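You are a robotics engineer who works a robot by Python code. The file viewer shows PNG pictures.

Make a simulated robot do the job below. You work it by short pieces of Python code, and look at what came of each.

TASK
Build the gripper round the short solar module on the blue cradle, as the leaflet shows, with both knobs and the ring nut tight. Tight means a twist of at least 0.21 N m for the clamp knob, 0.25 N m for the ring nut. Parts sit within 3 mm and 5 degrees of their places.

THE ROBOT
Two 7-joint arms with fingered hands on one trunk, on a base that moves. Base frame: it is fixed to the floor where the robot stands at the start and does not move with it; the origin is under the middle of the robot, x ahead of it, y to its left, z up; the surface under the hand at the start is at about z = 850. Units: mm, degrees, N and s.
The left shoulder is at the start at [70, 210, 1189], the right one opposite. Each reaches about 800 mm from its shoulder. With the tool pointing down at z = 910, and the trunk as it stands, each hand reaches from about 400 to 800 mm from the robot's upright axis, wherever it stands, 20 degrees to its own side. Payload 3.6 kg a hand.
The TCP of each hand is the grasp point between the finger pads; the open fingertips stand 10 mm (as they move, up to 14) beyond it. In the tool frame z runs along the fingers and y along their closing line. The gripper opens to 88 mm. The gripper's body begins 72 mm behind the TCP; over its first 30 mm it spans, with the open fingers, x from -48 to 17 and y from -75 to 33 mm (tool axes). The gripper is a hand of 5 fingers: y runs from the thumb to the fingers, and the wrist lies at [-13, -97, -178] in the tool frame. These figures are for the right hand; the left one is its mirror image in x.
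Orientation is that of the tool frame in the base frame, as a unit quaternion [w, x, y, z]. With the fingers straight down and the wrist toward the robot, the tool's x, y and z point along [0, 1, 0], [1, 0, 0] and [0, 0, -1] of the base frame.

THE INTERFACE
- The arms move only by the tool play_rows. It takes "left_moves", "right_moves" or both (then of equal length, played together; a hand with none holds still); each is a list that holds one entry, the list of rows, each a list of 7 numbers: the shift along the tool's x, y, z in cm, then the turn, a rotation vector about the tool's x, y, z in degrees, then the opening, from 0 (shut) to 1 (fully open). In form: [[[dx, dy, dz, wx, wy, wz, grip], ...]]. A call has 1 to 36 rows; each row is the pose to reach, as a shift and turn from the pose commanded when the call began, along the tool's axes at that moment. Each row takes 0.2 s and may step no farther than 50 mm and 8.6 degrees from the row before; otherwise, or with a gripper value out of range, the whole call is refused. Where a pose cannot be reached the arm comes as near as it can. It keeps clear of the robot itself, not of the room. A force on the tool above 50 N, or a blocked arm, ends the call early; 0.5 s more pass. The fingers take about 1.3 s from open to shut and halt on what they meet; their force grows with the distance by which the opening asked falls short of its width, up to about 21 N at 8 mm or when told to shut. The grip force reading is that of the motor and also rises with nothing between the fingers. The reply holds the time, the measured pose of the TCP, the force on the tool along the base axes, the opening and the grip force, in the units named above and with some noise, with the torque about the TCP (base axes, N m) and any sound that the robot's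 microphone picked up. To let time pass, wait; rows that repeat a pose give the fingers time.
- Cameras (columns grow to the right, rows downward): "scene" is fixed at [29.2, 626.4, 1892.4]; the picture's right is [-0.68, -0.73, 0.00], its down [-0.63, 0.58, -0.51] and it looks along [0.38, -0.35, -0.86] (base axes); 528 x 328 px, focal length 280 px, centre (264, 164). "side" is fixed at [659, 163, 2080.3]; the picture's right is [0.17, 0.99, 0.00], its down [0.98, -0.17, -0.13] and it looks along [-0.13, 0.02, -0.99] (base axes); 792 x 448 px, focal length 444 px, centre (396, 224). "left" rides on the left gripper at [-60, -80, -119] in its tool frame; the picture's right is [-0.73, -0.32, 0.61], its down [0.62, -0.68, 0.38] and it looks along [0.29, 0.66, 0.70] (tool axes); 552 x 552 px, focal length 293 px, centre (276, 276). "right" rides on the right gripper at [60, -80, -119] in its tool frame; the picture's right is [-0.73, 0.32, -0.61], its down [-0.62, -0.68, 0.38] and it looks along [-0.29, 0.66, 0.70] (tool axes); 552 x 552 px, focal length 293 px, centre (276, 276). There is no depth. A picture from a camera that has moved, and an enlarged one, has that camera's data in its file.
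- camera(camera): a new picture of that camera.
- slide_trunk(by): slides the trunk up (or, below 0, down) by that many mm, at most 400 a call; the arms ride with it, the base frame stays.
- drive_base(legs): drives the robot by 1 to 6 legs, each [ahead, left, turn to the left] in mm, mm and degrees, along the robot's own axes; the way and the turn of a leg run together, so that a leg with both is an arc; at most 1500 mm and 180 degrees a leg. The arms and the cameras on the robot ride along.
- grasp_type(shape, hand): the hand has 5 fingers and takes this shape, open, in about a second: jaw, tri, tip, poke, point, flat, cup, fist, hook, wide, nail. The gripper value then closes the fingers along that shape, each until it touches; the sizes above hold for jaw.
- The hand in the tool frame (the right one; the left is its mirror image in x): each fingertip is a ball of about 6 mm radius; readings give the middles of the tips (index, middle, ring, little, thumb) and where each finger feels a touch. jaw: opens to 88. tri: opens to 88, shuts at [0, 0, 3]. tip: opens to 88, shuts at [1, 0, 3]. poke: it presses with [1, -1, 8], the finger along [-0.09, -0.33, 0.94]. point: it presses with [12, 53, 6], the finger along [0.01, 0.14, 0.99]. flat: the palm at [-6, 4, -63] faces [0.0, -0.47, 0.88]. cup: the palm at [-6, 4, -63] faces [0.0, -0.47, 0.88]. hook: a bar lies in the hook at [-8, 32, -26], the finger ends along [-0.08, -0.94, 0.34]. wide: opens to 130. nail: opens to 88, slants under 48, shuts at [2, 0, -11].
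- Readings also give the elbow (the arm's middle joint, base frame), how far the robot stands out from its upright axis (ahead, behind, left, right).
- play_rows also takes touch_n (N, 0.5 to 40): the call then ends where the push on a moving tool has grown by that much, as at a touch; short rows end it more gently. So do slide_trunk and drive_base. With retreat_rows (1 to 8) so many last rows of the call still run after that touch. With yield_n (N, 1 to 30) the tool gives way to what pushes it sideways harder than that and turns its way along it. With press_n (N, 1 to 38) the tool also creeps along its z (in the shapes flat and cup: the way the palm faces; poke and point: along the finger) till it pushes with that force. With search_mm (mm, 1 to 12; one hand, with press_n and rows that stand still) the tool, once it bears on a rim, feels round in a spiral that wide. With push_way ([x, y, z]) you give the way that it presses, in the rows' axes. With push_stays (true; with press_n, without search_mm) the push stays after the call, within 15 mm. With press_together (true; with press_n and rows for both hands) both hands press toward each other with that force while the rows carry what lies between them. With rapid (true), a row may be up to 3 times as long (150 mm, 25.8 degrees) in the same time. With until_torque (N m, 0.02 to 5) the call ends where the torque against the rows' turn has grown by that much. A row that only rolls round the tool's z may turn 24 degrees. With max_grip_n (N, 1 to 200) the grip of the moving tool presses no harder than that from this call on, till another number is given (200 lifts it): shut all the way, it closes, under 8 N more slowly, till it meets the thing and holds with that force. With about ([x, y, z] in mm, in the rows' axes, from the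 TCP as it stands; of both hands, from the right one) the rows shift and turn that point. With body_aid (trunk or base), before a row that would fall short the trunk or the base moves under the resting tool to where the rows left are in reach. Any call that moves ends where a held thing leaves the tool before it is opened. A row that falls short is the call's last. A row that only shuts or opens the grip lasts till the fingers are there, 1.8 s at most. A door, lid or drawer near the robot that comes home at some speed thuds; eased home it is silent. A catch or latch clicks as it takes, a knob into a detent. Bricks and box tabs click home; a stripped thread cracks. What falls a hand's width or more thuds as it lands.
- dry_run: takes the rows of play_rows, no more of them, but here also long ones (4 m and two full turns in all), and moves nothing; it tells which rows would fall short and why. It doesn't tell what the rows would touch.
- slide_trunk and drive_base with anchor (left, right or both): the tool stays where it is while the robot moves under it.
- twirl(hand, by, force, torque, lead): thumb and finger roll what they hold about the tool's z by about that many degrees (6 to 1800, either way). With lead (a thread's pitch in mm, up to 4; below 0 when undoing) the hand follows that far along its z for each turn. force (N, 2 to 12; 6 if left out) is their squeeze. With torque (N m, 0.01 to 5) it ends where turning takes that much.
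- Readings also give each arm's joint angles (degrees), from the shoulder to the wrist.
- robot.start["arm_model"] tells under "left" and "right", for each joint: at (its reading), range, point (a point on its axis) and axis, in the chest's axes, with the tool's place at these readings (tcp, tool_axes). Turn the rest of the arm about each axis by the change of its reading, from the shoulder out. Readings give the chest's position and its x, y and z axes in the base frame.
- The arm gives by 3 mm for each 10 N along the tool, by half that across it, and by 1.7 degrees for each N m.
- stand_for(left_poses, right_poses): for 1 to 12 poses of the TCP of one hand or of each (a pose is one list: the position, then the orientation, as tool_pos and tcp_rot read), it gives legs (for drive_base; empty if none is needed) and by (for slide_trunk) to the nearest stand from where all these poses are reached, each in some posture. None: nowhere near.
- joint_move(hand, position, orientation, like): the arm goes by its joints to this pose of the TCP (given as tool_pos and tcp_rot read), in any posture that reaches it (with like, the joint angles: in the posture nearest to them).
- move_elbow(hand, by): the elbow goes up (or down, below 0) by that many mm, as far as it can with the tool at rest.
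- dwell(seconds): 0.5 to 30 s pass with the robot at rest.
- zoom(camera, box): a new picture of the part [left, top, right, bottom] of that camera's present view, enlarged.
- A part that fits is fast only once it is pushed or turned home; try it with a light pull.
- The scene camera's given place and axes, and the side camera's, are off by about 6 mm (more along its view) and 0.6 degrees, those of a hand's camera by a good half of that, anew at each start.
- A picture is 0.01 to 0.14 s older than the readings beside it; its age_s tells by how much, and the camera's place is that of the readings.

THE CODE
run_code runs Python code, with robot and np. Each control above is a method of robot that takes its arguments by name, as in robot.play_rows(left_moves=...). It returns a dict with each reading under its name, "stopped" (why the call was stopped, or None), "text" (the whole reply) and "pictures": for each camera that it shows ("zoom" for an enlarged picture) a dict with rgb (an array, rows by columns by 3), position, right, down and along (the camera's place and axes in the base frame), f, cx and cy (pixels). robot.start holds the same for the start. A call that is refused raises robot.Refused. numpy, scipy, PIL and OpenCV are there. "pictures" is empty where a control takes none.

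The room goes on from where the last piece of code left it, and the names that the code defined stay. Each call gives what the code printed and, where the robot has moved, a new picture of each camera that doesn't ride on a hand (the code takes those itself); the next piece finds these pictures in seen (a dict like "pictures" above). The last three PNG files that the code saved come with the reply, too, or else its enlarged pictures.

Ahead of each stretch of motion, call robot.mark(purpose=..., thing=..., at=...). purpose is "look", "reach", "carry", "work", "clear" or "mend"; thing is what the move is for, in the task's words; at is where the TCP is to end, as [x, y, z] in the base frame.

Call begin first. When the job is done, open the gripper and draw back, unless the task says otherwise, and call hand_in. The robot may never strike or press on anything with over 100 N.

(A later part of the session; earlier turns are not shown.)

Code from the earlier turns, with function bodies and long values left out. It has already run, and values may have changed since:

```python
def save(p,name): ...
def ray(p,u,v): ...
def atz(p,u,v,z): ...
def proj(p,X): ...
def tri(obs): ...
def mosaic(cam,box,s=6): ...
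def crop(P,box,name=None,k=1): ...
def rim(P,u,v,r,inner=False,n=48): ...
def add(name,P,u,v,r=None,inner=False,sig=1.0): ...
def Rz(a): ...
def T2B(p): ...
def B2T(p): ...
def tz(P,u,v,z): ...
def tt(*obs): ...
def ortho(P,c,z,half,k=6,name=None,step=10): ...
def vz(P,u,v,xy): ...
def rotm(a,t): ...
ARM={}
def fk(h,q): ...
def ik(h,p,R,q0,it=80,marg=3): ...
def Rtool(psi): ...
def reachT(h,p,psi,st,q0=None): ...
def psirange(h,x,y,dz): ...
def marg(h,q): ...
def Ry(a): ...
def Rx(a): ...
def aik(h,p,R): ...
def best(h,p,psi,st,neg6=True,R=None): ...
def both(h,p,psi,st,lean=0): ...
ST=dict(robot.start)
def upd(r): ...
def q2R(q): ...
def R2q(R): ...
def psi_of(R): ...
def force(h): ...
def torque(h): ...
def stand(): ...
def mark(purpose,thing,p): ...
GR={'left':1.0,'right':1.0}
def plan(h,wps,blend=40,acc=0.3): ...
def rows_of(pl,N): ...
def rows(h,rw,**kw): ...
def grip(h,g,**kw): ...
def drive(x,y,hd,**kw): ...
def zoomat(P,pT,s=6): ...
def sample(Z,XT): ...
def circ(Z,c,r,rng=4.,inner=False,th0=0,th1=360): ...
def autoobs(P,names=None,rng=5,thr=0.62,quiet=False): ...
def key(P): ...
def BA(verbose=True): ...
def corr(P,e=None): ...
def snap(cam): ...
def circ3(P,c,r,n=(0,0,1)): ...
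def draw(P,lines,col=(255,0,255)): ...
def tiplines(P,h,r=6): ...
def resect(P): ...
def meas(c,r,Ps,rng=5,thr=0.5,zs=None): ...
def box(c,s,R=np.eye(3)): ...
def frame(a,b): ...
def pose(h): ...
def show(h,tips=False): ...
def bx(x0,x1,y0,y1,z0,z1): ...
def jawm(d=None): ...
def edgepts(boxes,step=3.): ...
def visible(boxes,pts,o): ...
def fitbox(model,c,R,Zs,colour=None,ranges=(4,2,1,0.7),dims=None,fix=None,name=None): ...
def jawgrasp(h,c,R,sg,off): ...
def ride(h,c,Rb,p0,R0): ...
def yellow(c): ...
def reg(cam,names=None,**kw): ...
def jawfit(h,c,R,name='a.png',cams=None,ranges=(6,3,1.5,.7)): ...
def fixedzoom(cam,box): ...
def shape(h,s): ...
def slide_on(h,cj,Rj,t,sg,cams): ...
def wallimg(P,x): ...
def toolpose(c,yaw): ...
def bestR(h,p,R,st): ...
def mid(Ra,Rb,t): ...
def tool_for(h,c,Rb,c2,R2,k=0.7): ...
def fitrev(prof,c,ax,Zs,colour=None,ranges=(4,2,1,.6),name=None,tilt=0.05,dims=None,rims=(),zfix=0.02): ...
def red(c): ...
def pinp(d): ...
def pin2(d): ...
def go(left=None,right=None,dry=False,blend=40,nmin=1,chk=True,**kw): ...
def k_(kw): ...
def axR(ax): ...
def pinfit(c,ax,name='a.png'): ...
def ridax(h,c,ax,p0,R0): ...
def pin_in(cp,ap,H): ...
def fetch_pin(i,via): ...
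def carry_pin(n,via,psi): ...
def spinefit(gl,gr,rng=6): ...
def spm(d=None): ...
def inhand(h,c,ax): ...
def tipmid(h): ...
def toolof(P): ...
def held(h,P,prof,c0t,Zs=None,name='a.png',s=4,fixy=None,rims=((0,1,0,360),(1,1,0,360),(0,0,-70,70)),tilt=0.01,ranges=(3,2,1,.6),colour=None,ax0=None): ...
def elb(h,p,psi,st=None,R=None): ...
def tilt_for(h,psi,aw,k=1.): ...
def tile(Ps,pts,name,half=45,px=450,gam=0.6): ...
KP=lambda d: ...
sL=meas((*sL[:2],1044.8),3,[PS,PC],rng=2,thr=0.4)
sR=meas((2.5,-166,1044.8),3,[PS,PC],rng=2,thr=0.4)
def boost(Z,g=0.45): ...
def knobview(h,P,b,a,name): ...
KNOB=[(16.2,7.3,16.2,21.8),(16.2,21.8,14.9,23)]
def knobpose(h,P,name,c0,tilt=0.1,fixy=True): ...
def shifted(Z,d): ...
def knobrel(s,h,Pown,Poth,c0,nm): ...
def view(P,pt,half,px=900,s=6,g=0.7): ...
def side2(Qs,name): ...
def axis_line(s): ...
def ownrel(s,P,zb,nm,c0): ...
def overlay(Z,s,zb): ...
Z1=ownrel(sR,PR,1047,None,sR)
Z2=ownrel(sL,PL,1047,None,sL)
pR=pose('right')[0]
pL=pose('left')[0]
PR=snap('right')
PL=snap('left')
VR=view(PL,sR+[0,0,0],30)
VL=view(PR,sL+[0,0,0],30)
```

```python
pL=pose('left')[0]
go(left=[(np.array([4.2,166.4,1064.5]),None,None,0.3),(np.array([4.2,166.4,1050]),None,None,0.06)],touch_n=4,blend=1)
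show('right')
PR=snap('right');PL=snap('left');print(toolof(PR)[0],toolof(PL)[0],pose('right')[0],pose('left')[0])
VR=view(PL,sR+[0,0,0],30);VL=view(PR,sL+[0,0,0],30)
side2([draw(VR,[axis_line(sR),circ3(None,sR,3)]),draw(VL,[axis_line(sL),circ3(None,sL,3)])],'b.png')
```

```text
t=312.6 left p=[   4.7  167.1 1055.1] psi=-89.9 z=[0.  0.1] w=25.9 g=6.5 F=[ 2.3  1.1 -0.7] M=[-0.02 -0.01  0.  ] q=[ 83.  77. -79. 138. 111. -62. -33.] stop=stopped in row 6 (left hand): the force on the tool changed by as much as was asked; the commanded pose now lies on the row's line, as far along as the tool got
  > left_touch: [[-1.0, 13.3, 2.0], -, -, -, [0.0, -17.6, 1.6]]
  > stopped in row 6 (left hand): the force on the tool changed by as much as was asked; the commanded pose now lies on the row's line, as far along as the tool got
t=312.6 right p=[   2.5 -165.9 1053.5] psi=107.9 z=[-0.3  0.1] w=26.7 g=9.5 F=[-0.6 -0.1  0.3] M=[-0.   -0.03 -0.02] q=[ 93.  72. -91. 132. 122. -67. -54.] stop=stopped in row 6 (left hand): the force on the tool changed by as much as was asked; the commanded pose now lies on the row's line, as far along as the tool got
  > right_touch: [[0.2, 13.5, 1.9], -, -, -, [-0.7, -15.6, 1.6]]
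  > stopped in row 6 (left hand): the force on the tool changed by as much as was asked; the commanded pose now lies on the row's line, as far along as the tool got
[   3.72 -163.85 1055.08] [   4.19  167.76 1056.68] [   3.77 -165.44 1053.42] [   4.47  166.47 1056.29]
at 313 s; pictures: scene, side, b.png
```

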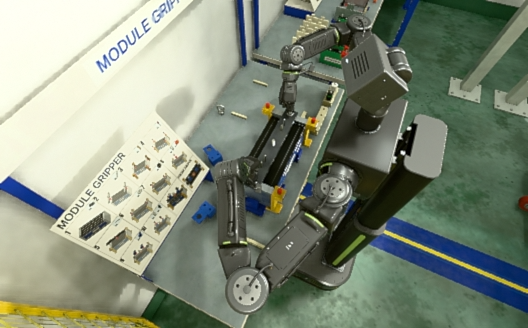

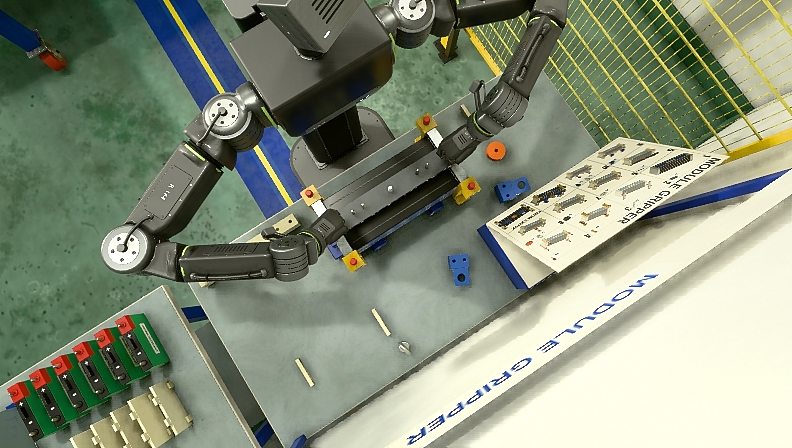

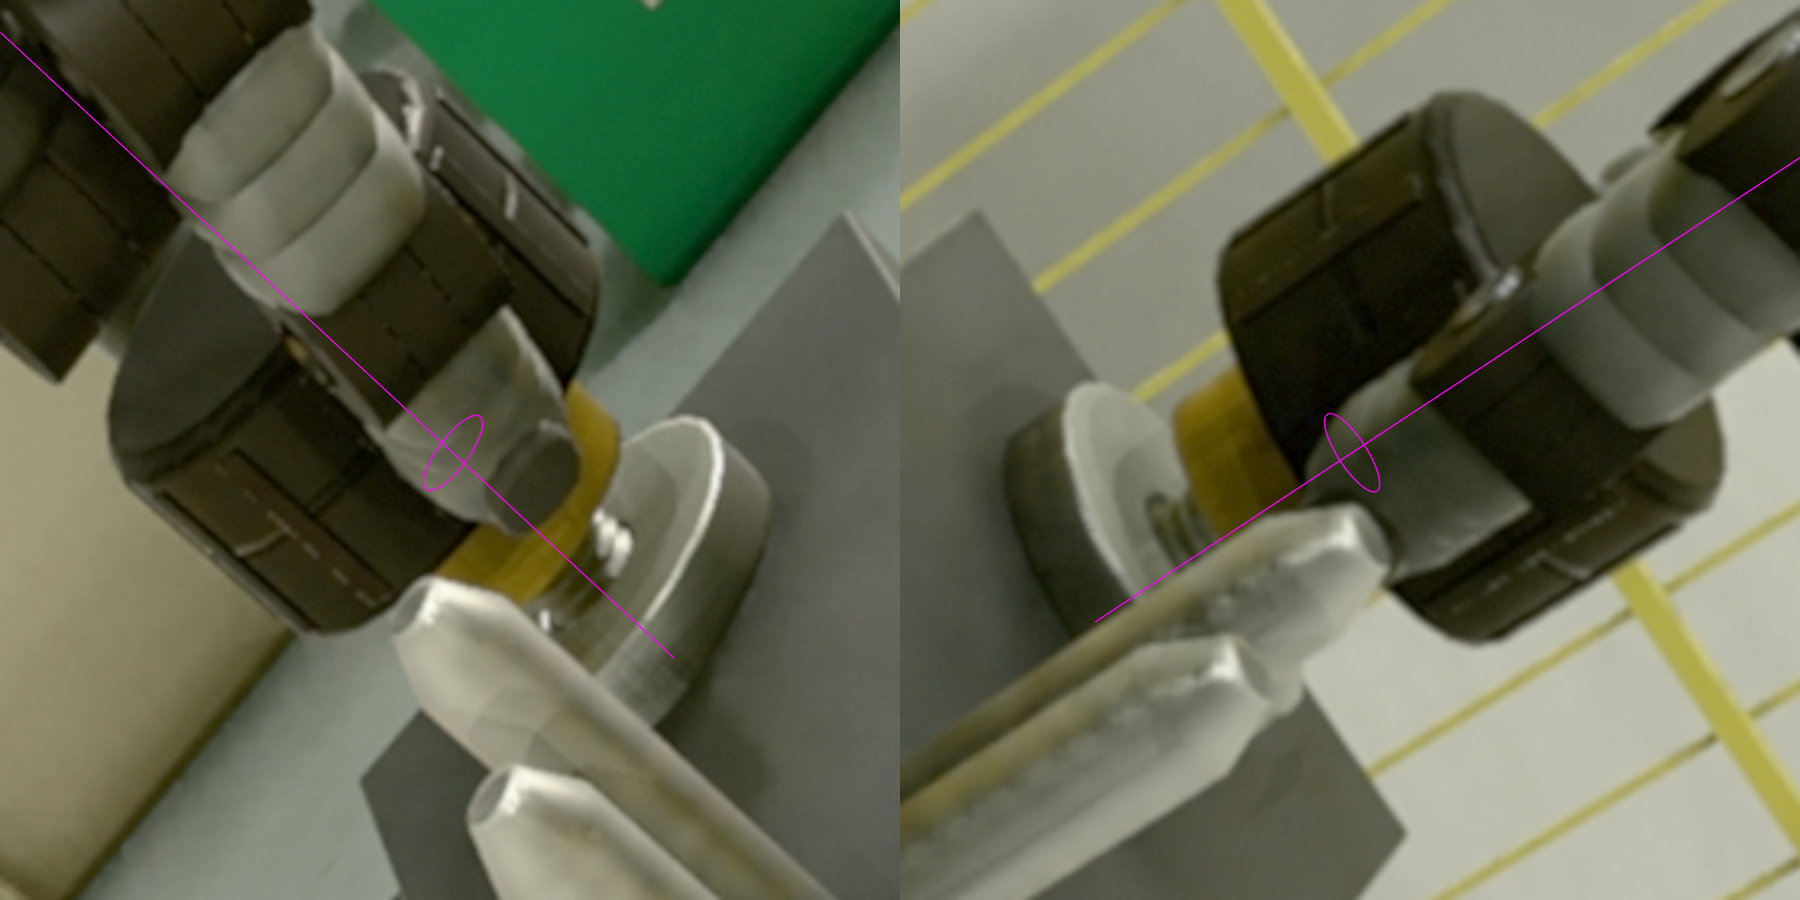

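```python
mark('work','clamp knob',(3.8,-165.5,1048))
r=upd(robot.twirl(hand='right',by=360,force=6,torque=0.1,lead=1.5));print(r['text'][:600]);show('right',True)
PR=snap('right');PL=snap('left');print(pose('right')[0])
VR=view(PL,sR+[0,0,0],30);VO=view(PR,sR+[0,0,0],35,s=4)
side2([draw(VR,[axis_line(sR),circ3(None,sR,3)]),VO],'b.png')
```

```text
clock: 333.1
left_tool_pos: [379.6, 346.8, 1055.1]
left_tcp_rot: [-0.001, 0.98, 0.2, 0.0]
left_ft_force: [0.9, 1.1, -0.8]
left_wrist_torque: [0.03, 0.02, -0.02]
left_width: 25.4
left_grasp_force: 5.0
left_shape: tip
left_fingertips: [[-0.4, 17.1, 3.7], [6.5, -1.8, -48.4], [21.8, -4.3, -54.0], [31.6, -4.7, -57.2], [1.1, -22.0, 1.8]]
left_touch: [[-1.4, 13.7, 3.4], -, -, -, [0.2, -17.7, 2.3]]
left_joint angles: [82.9, 77.1, -78.8, 137.9, 111.2, -62.1, -33.0]
left_elbow: [103.2, 594.8, 1214.7]
right_tool_pos: [508.4, 39.2, 1052.6]
right_tcp_rot: [-0.003, -0.349, 0.937, 0.002]
right_ft_force: [-0.
t=333.1 right p=[   3.7 -166.6 1052.6] psi=107.9 z=[-0.3  0.2] w=34.4 g=0.1 F=[-0.2  0.7  0.2] M=[0.02 0.04 0.02] q=[ 93.  72. -91. 132. 121. -67. -54.] stop=None
  tips [[6.1, 21.2, 3.1], [-6.9, -2.5, -43.9], [-21.5, -4.7, -49.8], [-30.2, -5.3, -54.8], [-5.1, -22.7, 1.7]]
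  > fingers rolled: 360.0
  > strokes: 10
[   4.04 -165.8  1051.7 ]
at 333 s; pictures: scene, side, b.png
```

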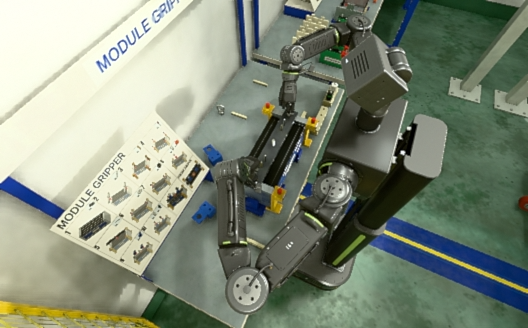

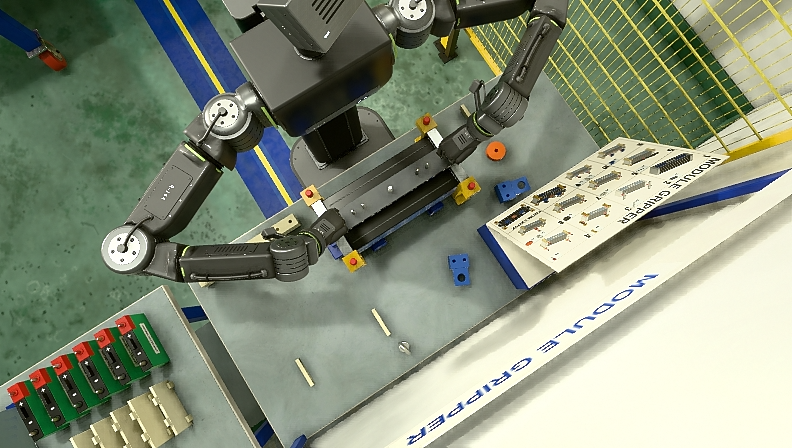

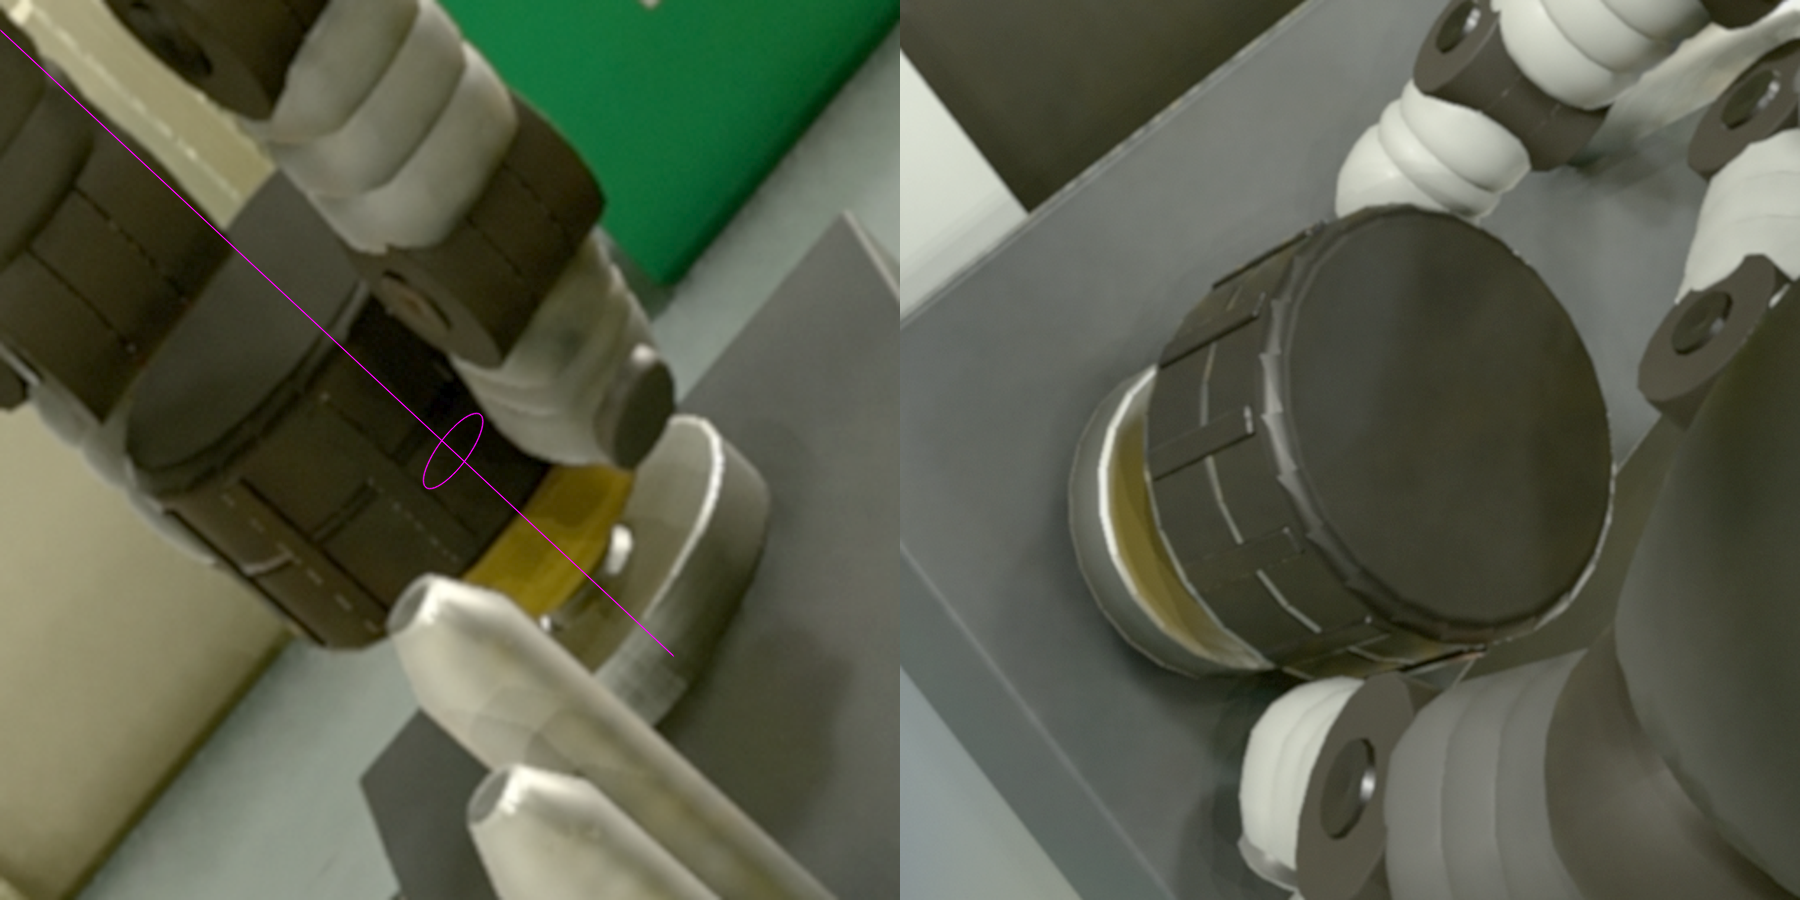

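```python
def tw(h,**kw):
    r=upd(robot.twirl(hand=h,**kw));show(h,True);GR[h]=min(1,(ST[h+'_width'])/88);return r
r=tw('right',by=1080,force=8,torque=0.12,lead=2)
PR=snap('right');PL=snap('left');print(pose('right')[0])
VR=view(PL,sR+[0,0,0],30);VO=view(PR,sR+[0,0,0],35,s=4)
side2([draw(VR,[axis_line(sR),circ3(None,sR,3)]),VO],'b.png')
```

```text
t=377.2 right p=[   3.9 -165.7 1049.4] psi=107.9 z=[-0.3  0.1] w=34.3 g=0.0 F=[-0.1 -0.3  0.1] M=[-0.02 -0.   -0.02] q=[ 92.  72. -91. 132. 121. -66. -54.] stop=the twist at the wrist rose to the torque asked for
  tips [[-1.6, 23.0, 2.7], [-7.4, -3.6, -42.9], [-20.5, -6.2, -49.0], [-29.6, -5.7, -54.2], [-0.4, -23.7, 3.1]]
  > right_mean force: [0.41, -0.58, 0.02]
  > fingers rolled: 852.0
  > strokes: 21
  > stopped: the twist at the wrist rose to the torque asked for
[   3.48 -165.66 1047.34]
at 377 s; pictures: scene, side, b.png
```

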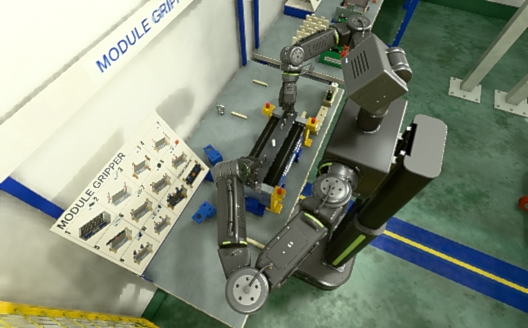

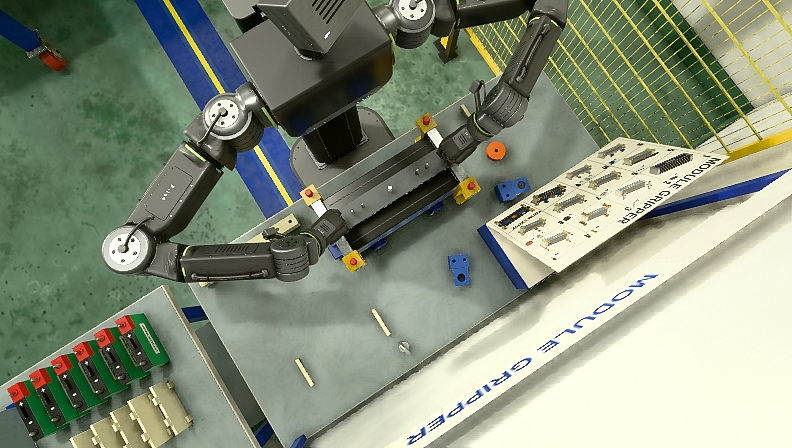

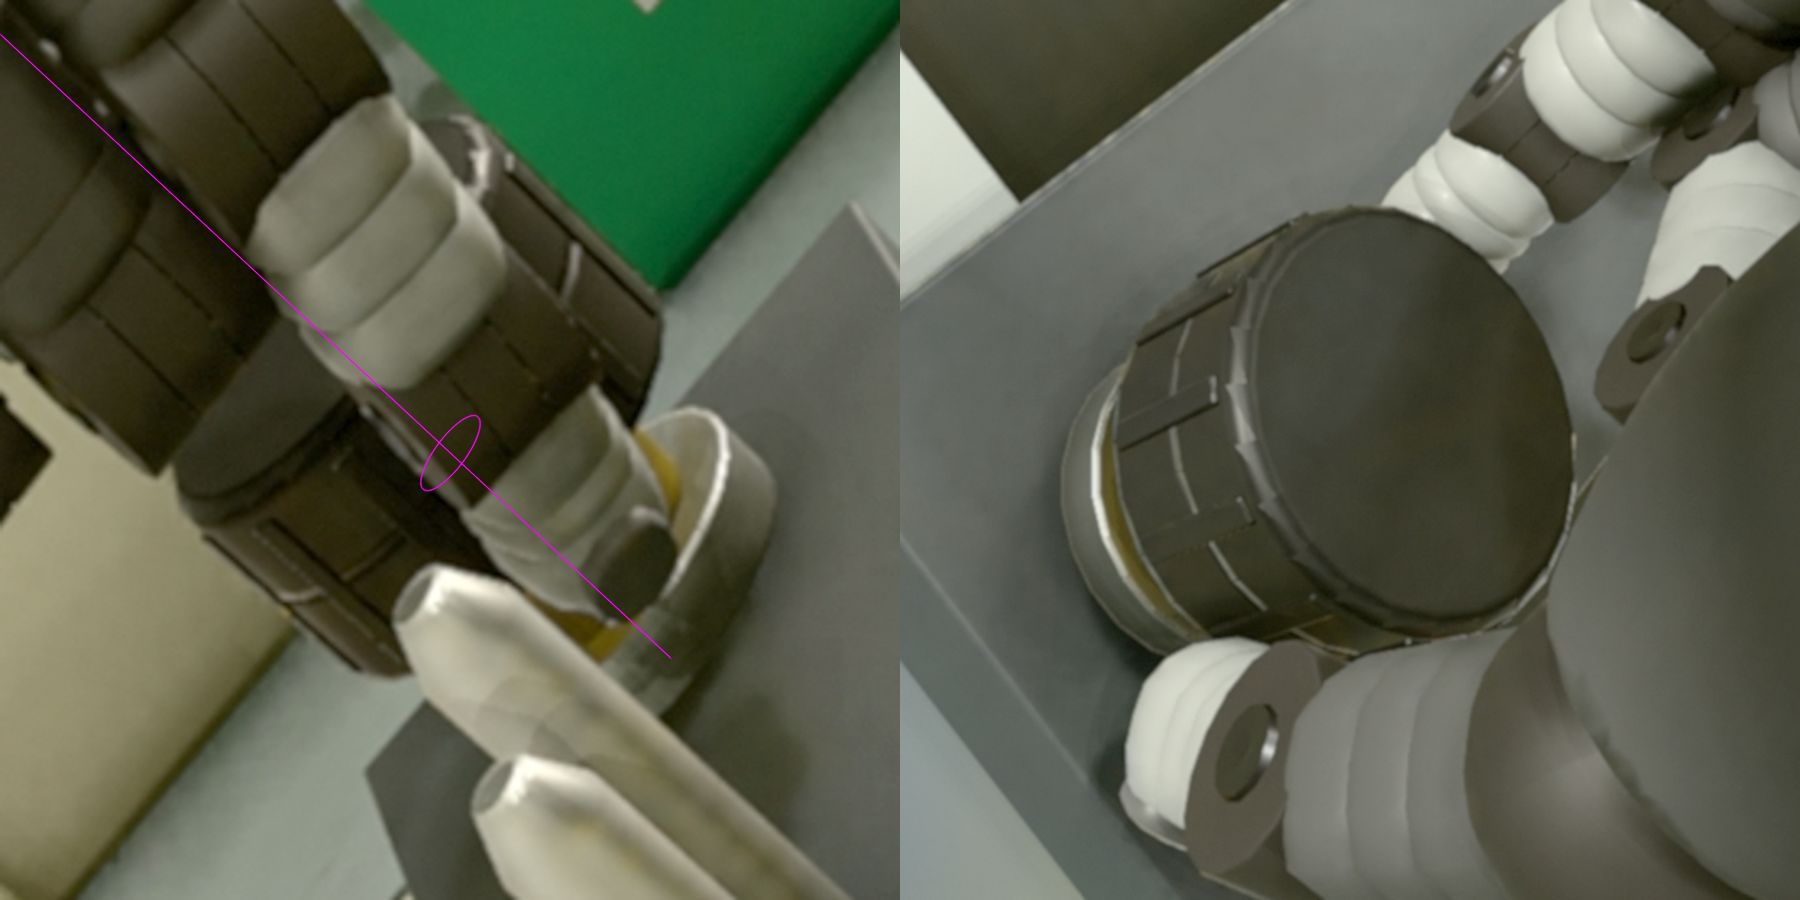

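```python
mark('work','clamp knob',(4.4,166.5,1050))
r=tw('left',by=1440,force=8,torque=0.12,lead=1.8)
PR=snap('right');PL=snap('left');print(pose('left')[0])
VL=view(PR,sL+[0,0,0],30);VO=view(PL,sL+[0,0,0],35,s=4)
side2([draw(VL,[axis_line(sL),circ3(None,sL,3)]),VO],'b.png')
```

```text
t=436.5 left p=[   5.   165.  1051.6] psi=-89.9 z=[0.  0.1] w=25.5 g=0.2 F=[0.4 0.8 0.2] M=[-0.04 -0.   -0.01] q=[ 82.  77. -79. 138. 110. -62. -33.] stop=None
  tips [[-7.1, 21.1, 4.6], [7.6, -3.2, -41.0], [20.0, -6.8, -48.2], [31.5, -6.2, -53.4], [7.5, -25.2, 3.1]]
  > fingers rolled: 1061.0
  > strokes: 30
[   4.51  165.46 1050.8 ]
at 437 s; pictures: scene, side, b.png
```

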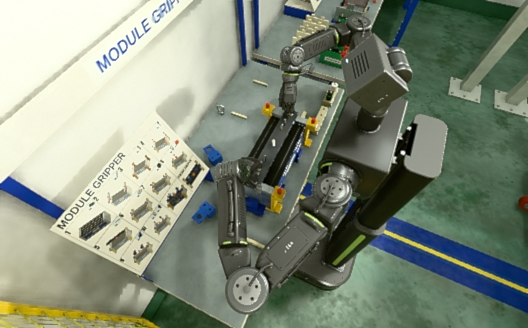

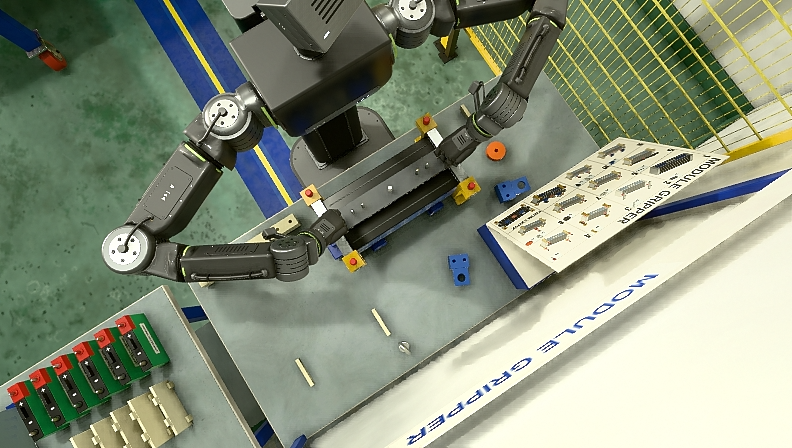

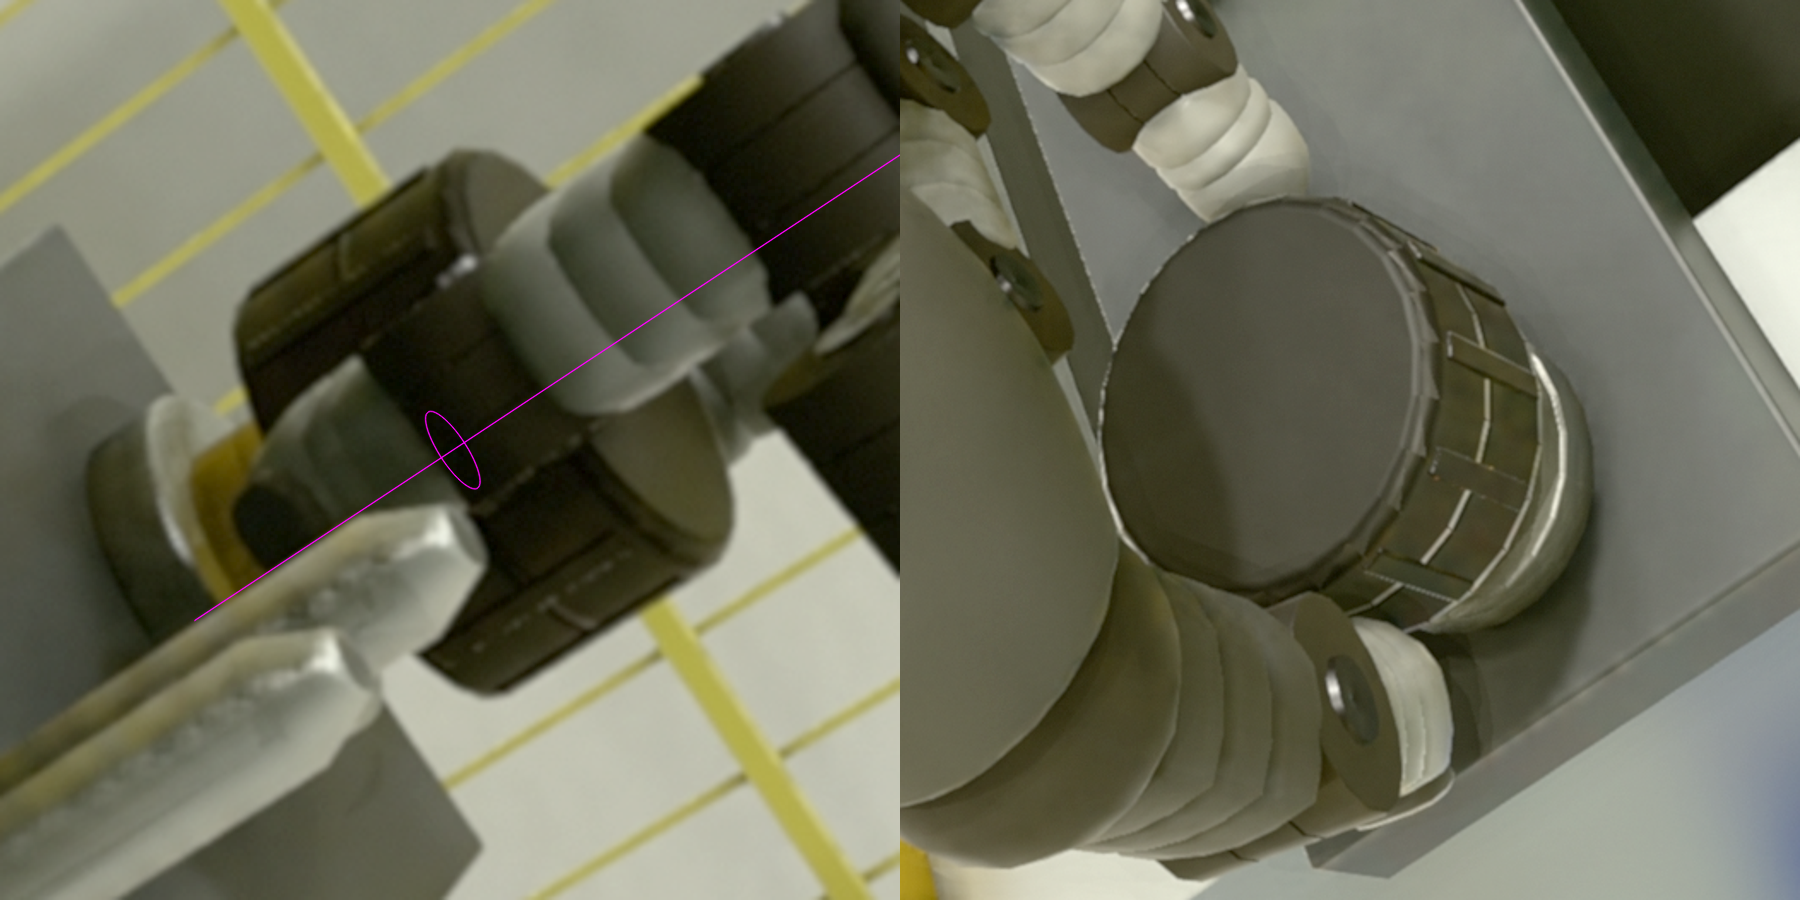

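```python
r=tw('left',by=400,force=8,torque=0.12,lead=1.8)
PR=snap('right');PL=snap('left');print(pose('left')[0])
VL=view(PR,sL+[0,0,0],30);VO=view(PL,sL+[0,0,0],35,s=4)
side2([draw(VL,[axis_line(sL),circ3(None,sL,3)]),VO],'b.png')
```

```text
t=445.7 left p=[   4.7  165.4 1051.2] psi=-89.9 z=[0.  0.1] w=30.1 g=0.1 F=[-0.6  0.5 -0.2] M=[0.   0.03 0.03] q=[ 82.  77. -79. 138. 110. -62. -33.] stop=the twist at the wrist rose to the torque asked for
  tips [[-4.7, 20.0, 3.9], [7.3, -3.5, -41.8], [21.2, -6.0, -47.9], [29.6, -7.2, -53.8], [5.8, -25.1, 2.8]]
  > left_mean force: [0.25, 0.49, -0.06]
  > fingers rolled: 94.0
  > strokes: 3
  > stopped: the twist at the wrist rose to the torque asked for
[   4.17  165.96 1051.43]
at 446 s; pictures: scene, side, b.png
```

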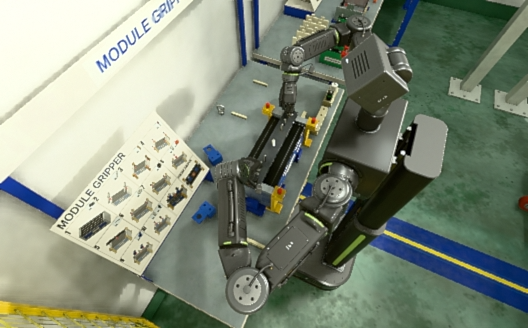

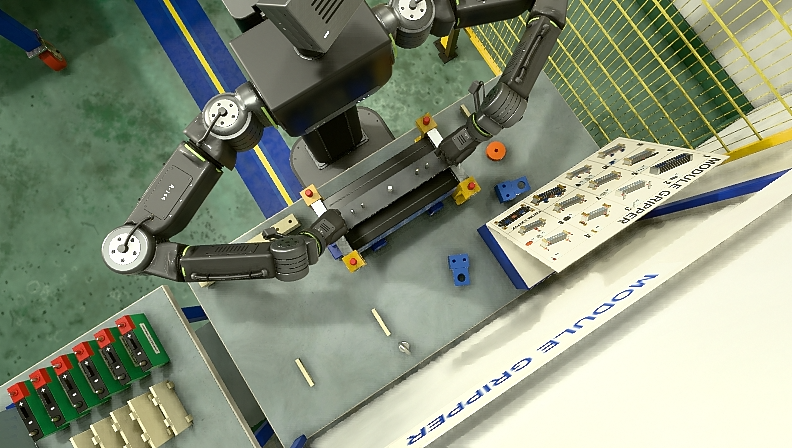

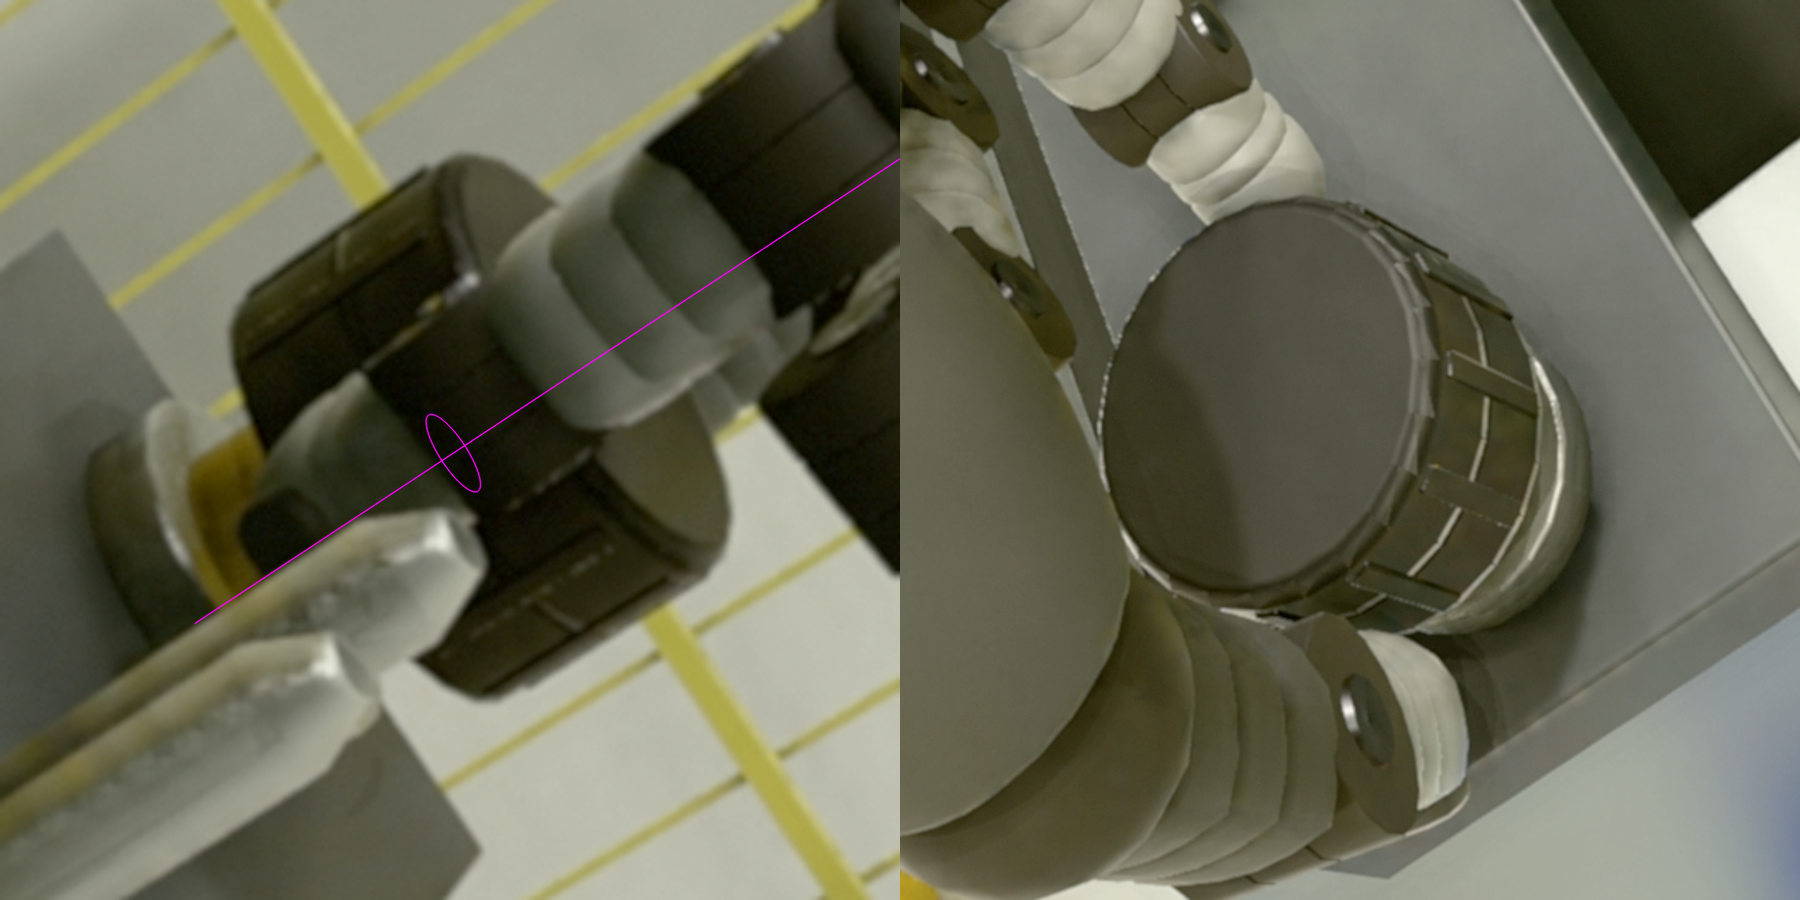

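```python
mark('work','clamp knob',(3.5,-165.6,1047.5))
grip('right',0,max_grip_n=200)
tm=tipmid('right')
r=rows('right',[[0,0,0,0,0,1.5*i,0] for i in range(1,21)],until_torque=0.30,about=[float(tm[0]),float(tm[1]),0])
print(torque('right'))
```

```text
t=447.1 right p=[   3.4 -165.7 1047.5] psi=107.9 z=[-0.3  0.2] w=22.0 g=20.8 F=[ 2.  -0.7 -0.5] M=[-0.01  0.02 -0.01] q=[ 92.  72. -91. 132. 121. -66. -54.] stop=None
  tips [[0.3, 17.6, 3.2], [-6.7, -2.7, -46.2], [-19.5, -5.6, -52.1], [-29.3, -7.8, -57.2], [0.1, -18.8, 3.2]]
  > right_mean force: [0.63, -0.23, -0.05]
  > right_touch: [[0.4, 15.1, 3.6], -, -, -, [0.1, -16.9, 1.8]]
t=452.2 right p=[   5.2 -166.  1048.1] psi=88.3 z=[-0.5  0.5] w=22.3 g=20.7 F=[ 1.5 -1.6  0.3] M=[0.03 0.02 0.33] q=[ 92.  77. -91. 138. 111. -58. -34.] stop=stopped in row 15 (right hand): the torque grew by the amount asked; the commanded pose is now the measured one
  tips [[2.1, 17.0, 3.1], [-6.7, -2.8, -49.1], [-20.3, -4.6, -55.4], [-32.0, -4.8, -59.4], [0.2, -19.4, 1.9]]
  > right_touch: [[0.9, 15.2, 2.6], -, -, -, [0.2, -16.6, 2.4]]
  > stopped in row 15 (right hand): the torque grew by the amount asked; the commanded pose is now the measured one
[0.03 0.02 0.33]
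at 452 s; pictures: scene, side
```

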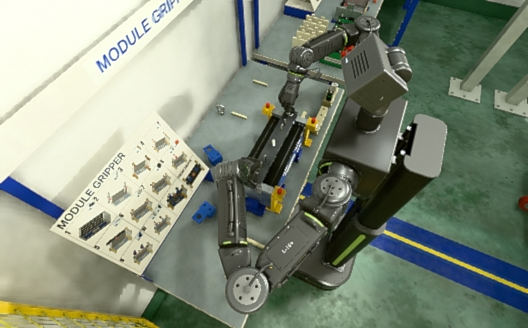

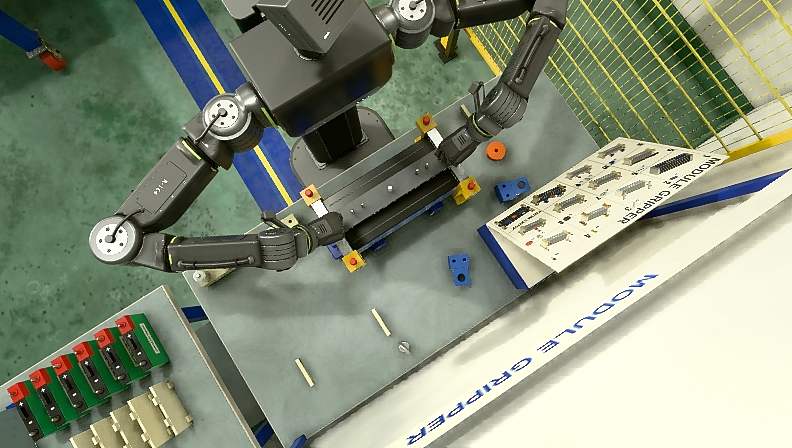

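```python
mark('work','clamp knob',(4.2,166,1051.4))
grip('left',0,max_grip_n=200)
tm=tipmid('left')
r=rows('left',[[0,0,0,0,0,1.5*i,0] for i in range(1,25)],until_torque=0.30,about=[float(tm[0]),float(tm[1]),0])
print(torque('left'),torque('right'))
```

```text
t=453.6 left p=[   6.6  166.6 1050.2] psi=-89.7 z=[0. 0.] w=20.0 g=20.9 F=[1.9 1.1 0. ] M=[-0.03 -0.06  0.08] q=[ 82.  77. -79. 138. 110. -61. -33.] stop=None
  tips [[-0.3, 15.9, 2.6], [7.4, -2.7, -47.0], [20.2, -5.9, -52.3], [30.0, -7.7, -56.9], [-0.6, -21.2, 3.0]]
  > left_mean force: [1.13, 1.2, 0.0]
  > left_touch: [[-0.9, 14.7, 3.0], -, -, -, [0.6, -16.9, 1.8]]
t=462.0 left p=[   3.3  166.6 1048.6] psi=-124.2 z=[-0.3 -0.2] w=20.2 g=20.7 F=[0.4 0.4 0.9] M=[0.02 0.02 0.32] q=[ 88.  67. -86. 128. 124. -76. -67.] stop=stopped in row 24 (left hand): the torque grew by the amount asked; the commanded pose is now the measured one
  tips [[-0.3, 15.9, 2.6], [6.6, -2.0, -50.2], [20.3, -4.5, -55.4], [30.6, -5.5, -59.3], [-0.6, -19.9, 1.9]]
  > left_touch: [[-0.4, 14.7, 2.8], -, -, -, [-0.1, -17.7, 2.5]]
  > stopped in row 24 (left hand): the torque grew by the amount asked; the commanded pose is now the measured one
[0.02 0.02 0.32] [-0.02 -0.03  0.27]
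at 462 s; pictures: scene, side
```

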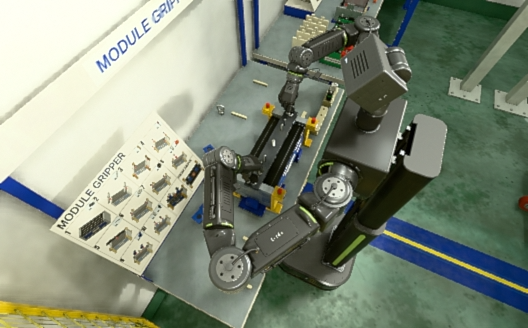

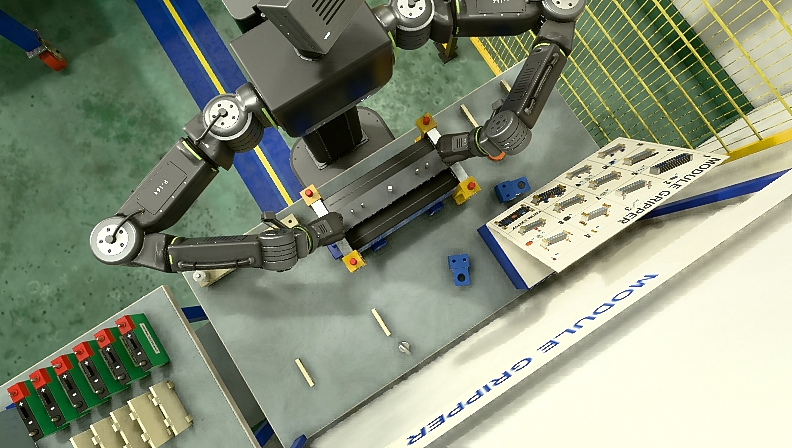

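```python
def rng(h,p,st,pss=range(-180,181,10),thr=4):
    ok=[(ps,best(h,p,ps,st)[0]) for ps in pss];g=[ps for ps,m in ok if m>thr]
    return (min(g),max(g),round(max(m for _,m in ok))) if g else None
for st in[(-321,-1,-0.5,1216),(-321,-1,-0.5,1300),(-321,-1,-0.5,1380),(-380,-1,-0.5,1216),(-380,-1,-0.5,1300),(-420,-1,-0.5,1216),(-420,-1,-0.5,1300)]:
    print(st)
    print('  centre L',rng('left',(3,2,1045),st),'centre R',rng('right',(3,2,1075),st),'ring pick',rng('right',(351,-182,885),st),'spacer',rng('left',(39,330,862),st))
    print('  B1 pick R',rng('right',(240,66,880),st),'B1 pick L',rng('left',(240,66,880),st),'B2 pick L',rng('left',(150,280,880),st),'B place R',rng('right',(3,-85,1055),st),'B place L',rng('left',(3,88,1055),st))
    print('  SB',rng('right',(-98,-459,915),st),'SW',rng('right',(-98,-529,910),st),'S place R',rng('right',(50,-85,1100),st),'S place L by R',rng('right',(50,88,1100),st))
print(ARM['right']['rg'])
```

```text
(-321, -1, -0.5, 1216)
  centre L (-180, 180, 26) centre R (-90, 170, 26) ring pick (-70, 60, 45) spacer (-180, 180, 37)
  B1 pick R (-40, 110, 37) B1 pick L (-120, 70, 46) B2 pick L (-140, 70, 44) B place R (-180, 180, 21) B place L (-180, 180, 20)
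  SB (-180, 180, 29) SW (-180, 180, 27) S place R (-100, 150, 25) S place L by R (-40, 150, 36)
(-321, -1, -0.5, 1300)
  centre L (-180, 180, 30) centre R (-180, 180, 28) ring pick (-50, 40, 47) spacer (-180, 180, 45)
  B1 pick R (-40, 90, 32) B1 pick L (-110, 70, 50) B2 pick L (-150, 170, 51) B place R (-180, 180, 24) B place L (-180, 180, 24)
  SB (-180, 180, 28) SW (-180, 180, 31) S place R (-180, 180, 26) S place L by R (-30, 170, 39)
(-321, -1, -0.5, 1380)
  centre L (-180, 180, 33) centre R (-180, 180, 32) ring pick (0, 0, 10) spacer (-180, 180, 54)
  B1 pick R (-20, 60, 24) B1 pick L (-90, 70, 47) B2 pick L (-130, 160, 61) B place R (-180, 180, 28) B place L (-180, 180, 27)
  SB (-180, 180, 31) SW (-180, 180, 31) S place R (-180, 180, 31) S place L by R (-180, 180, 39)
(-380, -1, -0.5, 1216)
  centre L (-170, 80, 31) centre R (-70, 160, 31) ring pick (-30, 20, 32) spacer (-180, 180, 40)
  B1 pick R (-30, 80, 29) B1 pick L (-90, 60, 45) B2 pick L (-120, 90, 49) B place R (-100, 160, 28) B place L (-160, 90, 27)
  SB (-180, 180, 33) SW (-180, 180, 33) S place R (-80, 140, 31) S place L by R (-40, 140, 39)
(-380, -1, -0.5, 1300)
  centre L (-180, 180, 34) centre R (-180, 180, 33) ring pick None spacer (-180, 180, 49)
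  B1 pick R (-10, 50, 21) B1 pick L (-80, 60, 46) B2 pick L (-110, 140, 54) B place R (-180, 180, 29) B place L (-180, 180, 28)
  SB (-180, 180, 32) SW (-180, 180, 35) S place R (-90, 160, 31) S place L by R (-30, 150, 40)
(-420, -1, -0.5, 1216)
  centre L (-150, 80, 35) centre R (-70, 150, 34) ring pick None spacer (-130, 170, 45)
  B1 pick R (-10, 50, 20) B1 pick L (-70, 60, 44) B2 pick L (-100, 90, 49) B place R (-90, 150, 31) B place L (-150, 90, 29)
  SB (-180, 180, 35) SW (-180, 180, 38) S place R (-70, 130, 33) S place L by R (-40, 130, 39)
(-420, -1, -0.5, 1300)
  centre L (-170, 90, 38) centre R (-80, 160, 36) ring pick None spacer (-140, 170, 54)
  B1 pick R None B1 pick L (-50, 40, 38) B2 pick L (-90, 120, 54) B place R (-80, 170, 34) B place L (-180, 180, 34)
  SB (-180, 180, 36) SW (-180, 180, 42) S place R (-80, 140, 37) S place L by R (-30, 140, 39)
[[ -66.  170.]
 [ -23.  147.]
 [-147.  147.]
 [   2.  144.]
 [-164.  164.]
 [ -81.   81.]
 [-172.  172.]]
at 462 s; pictures: none, as the robot has not moved
```

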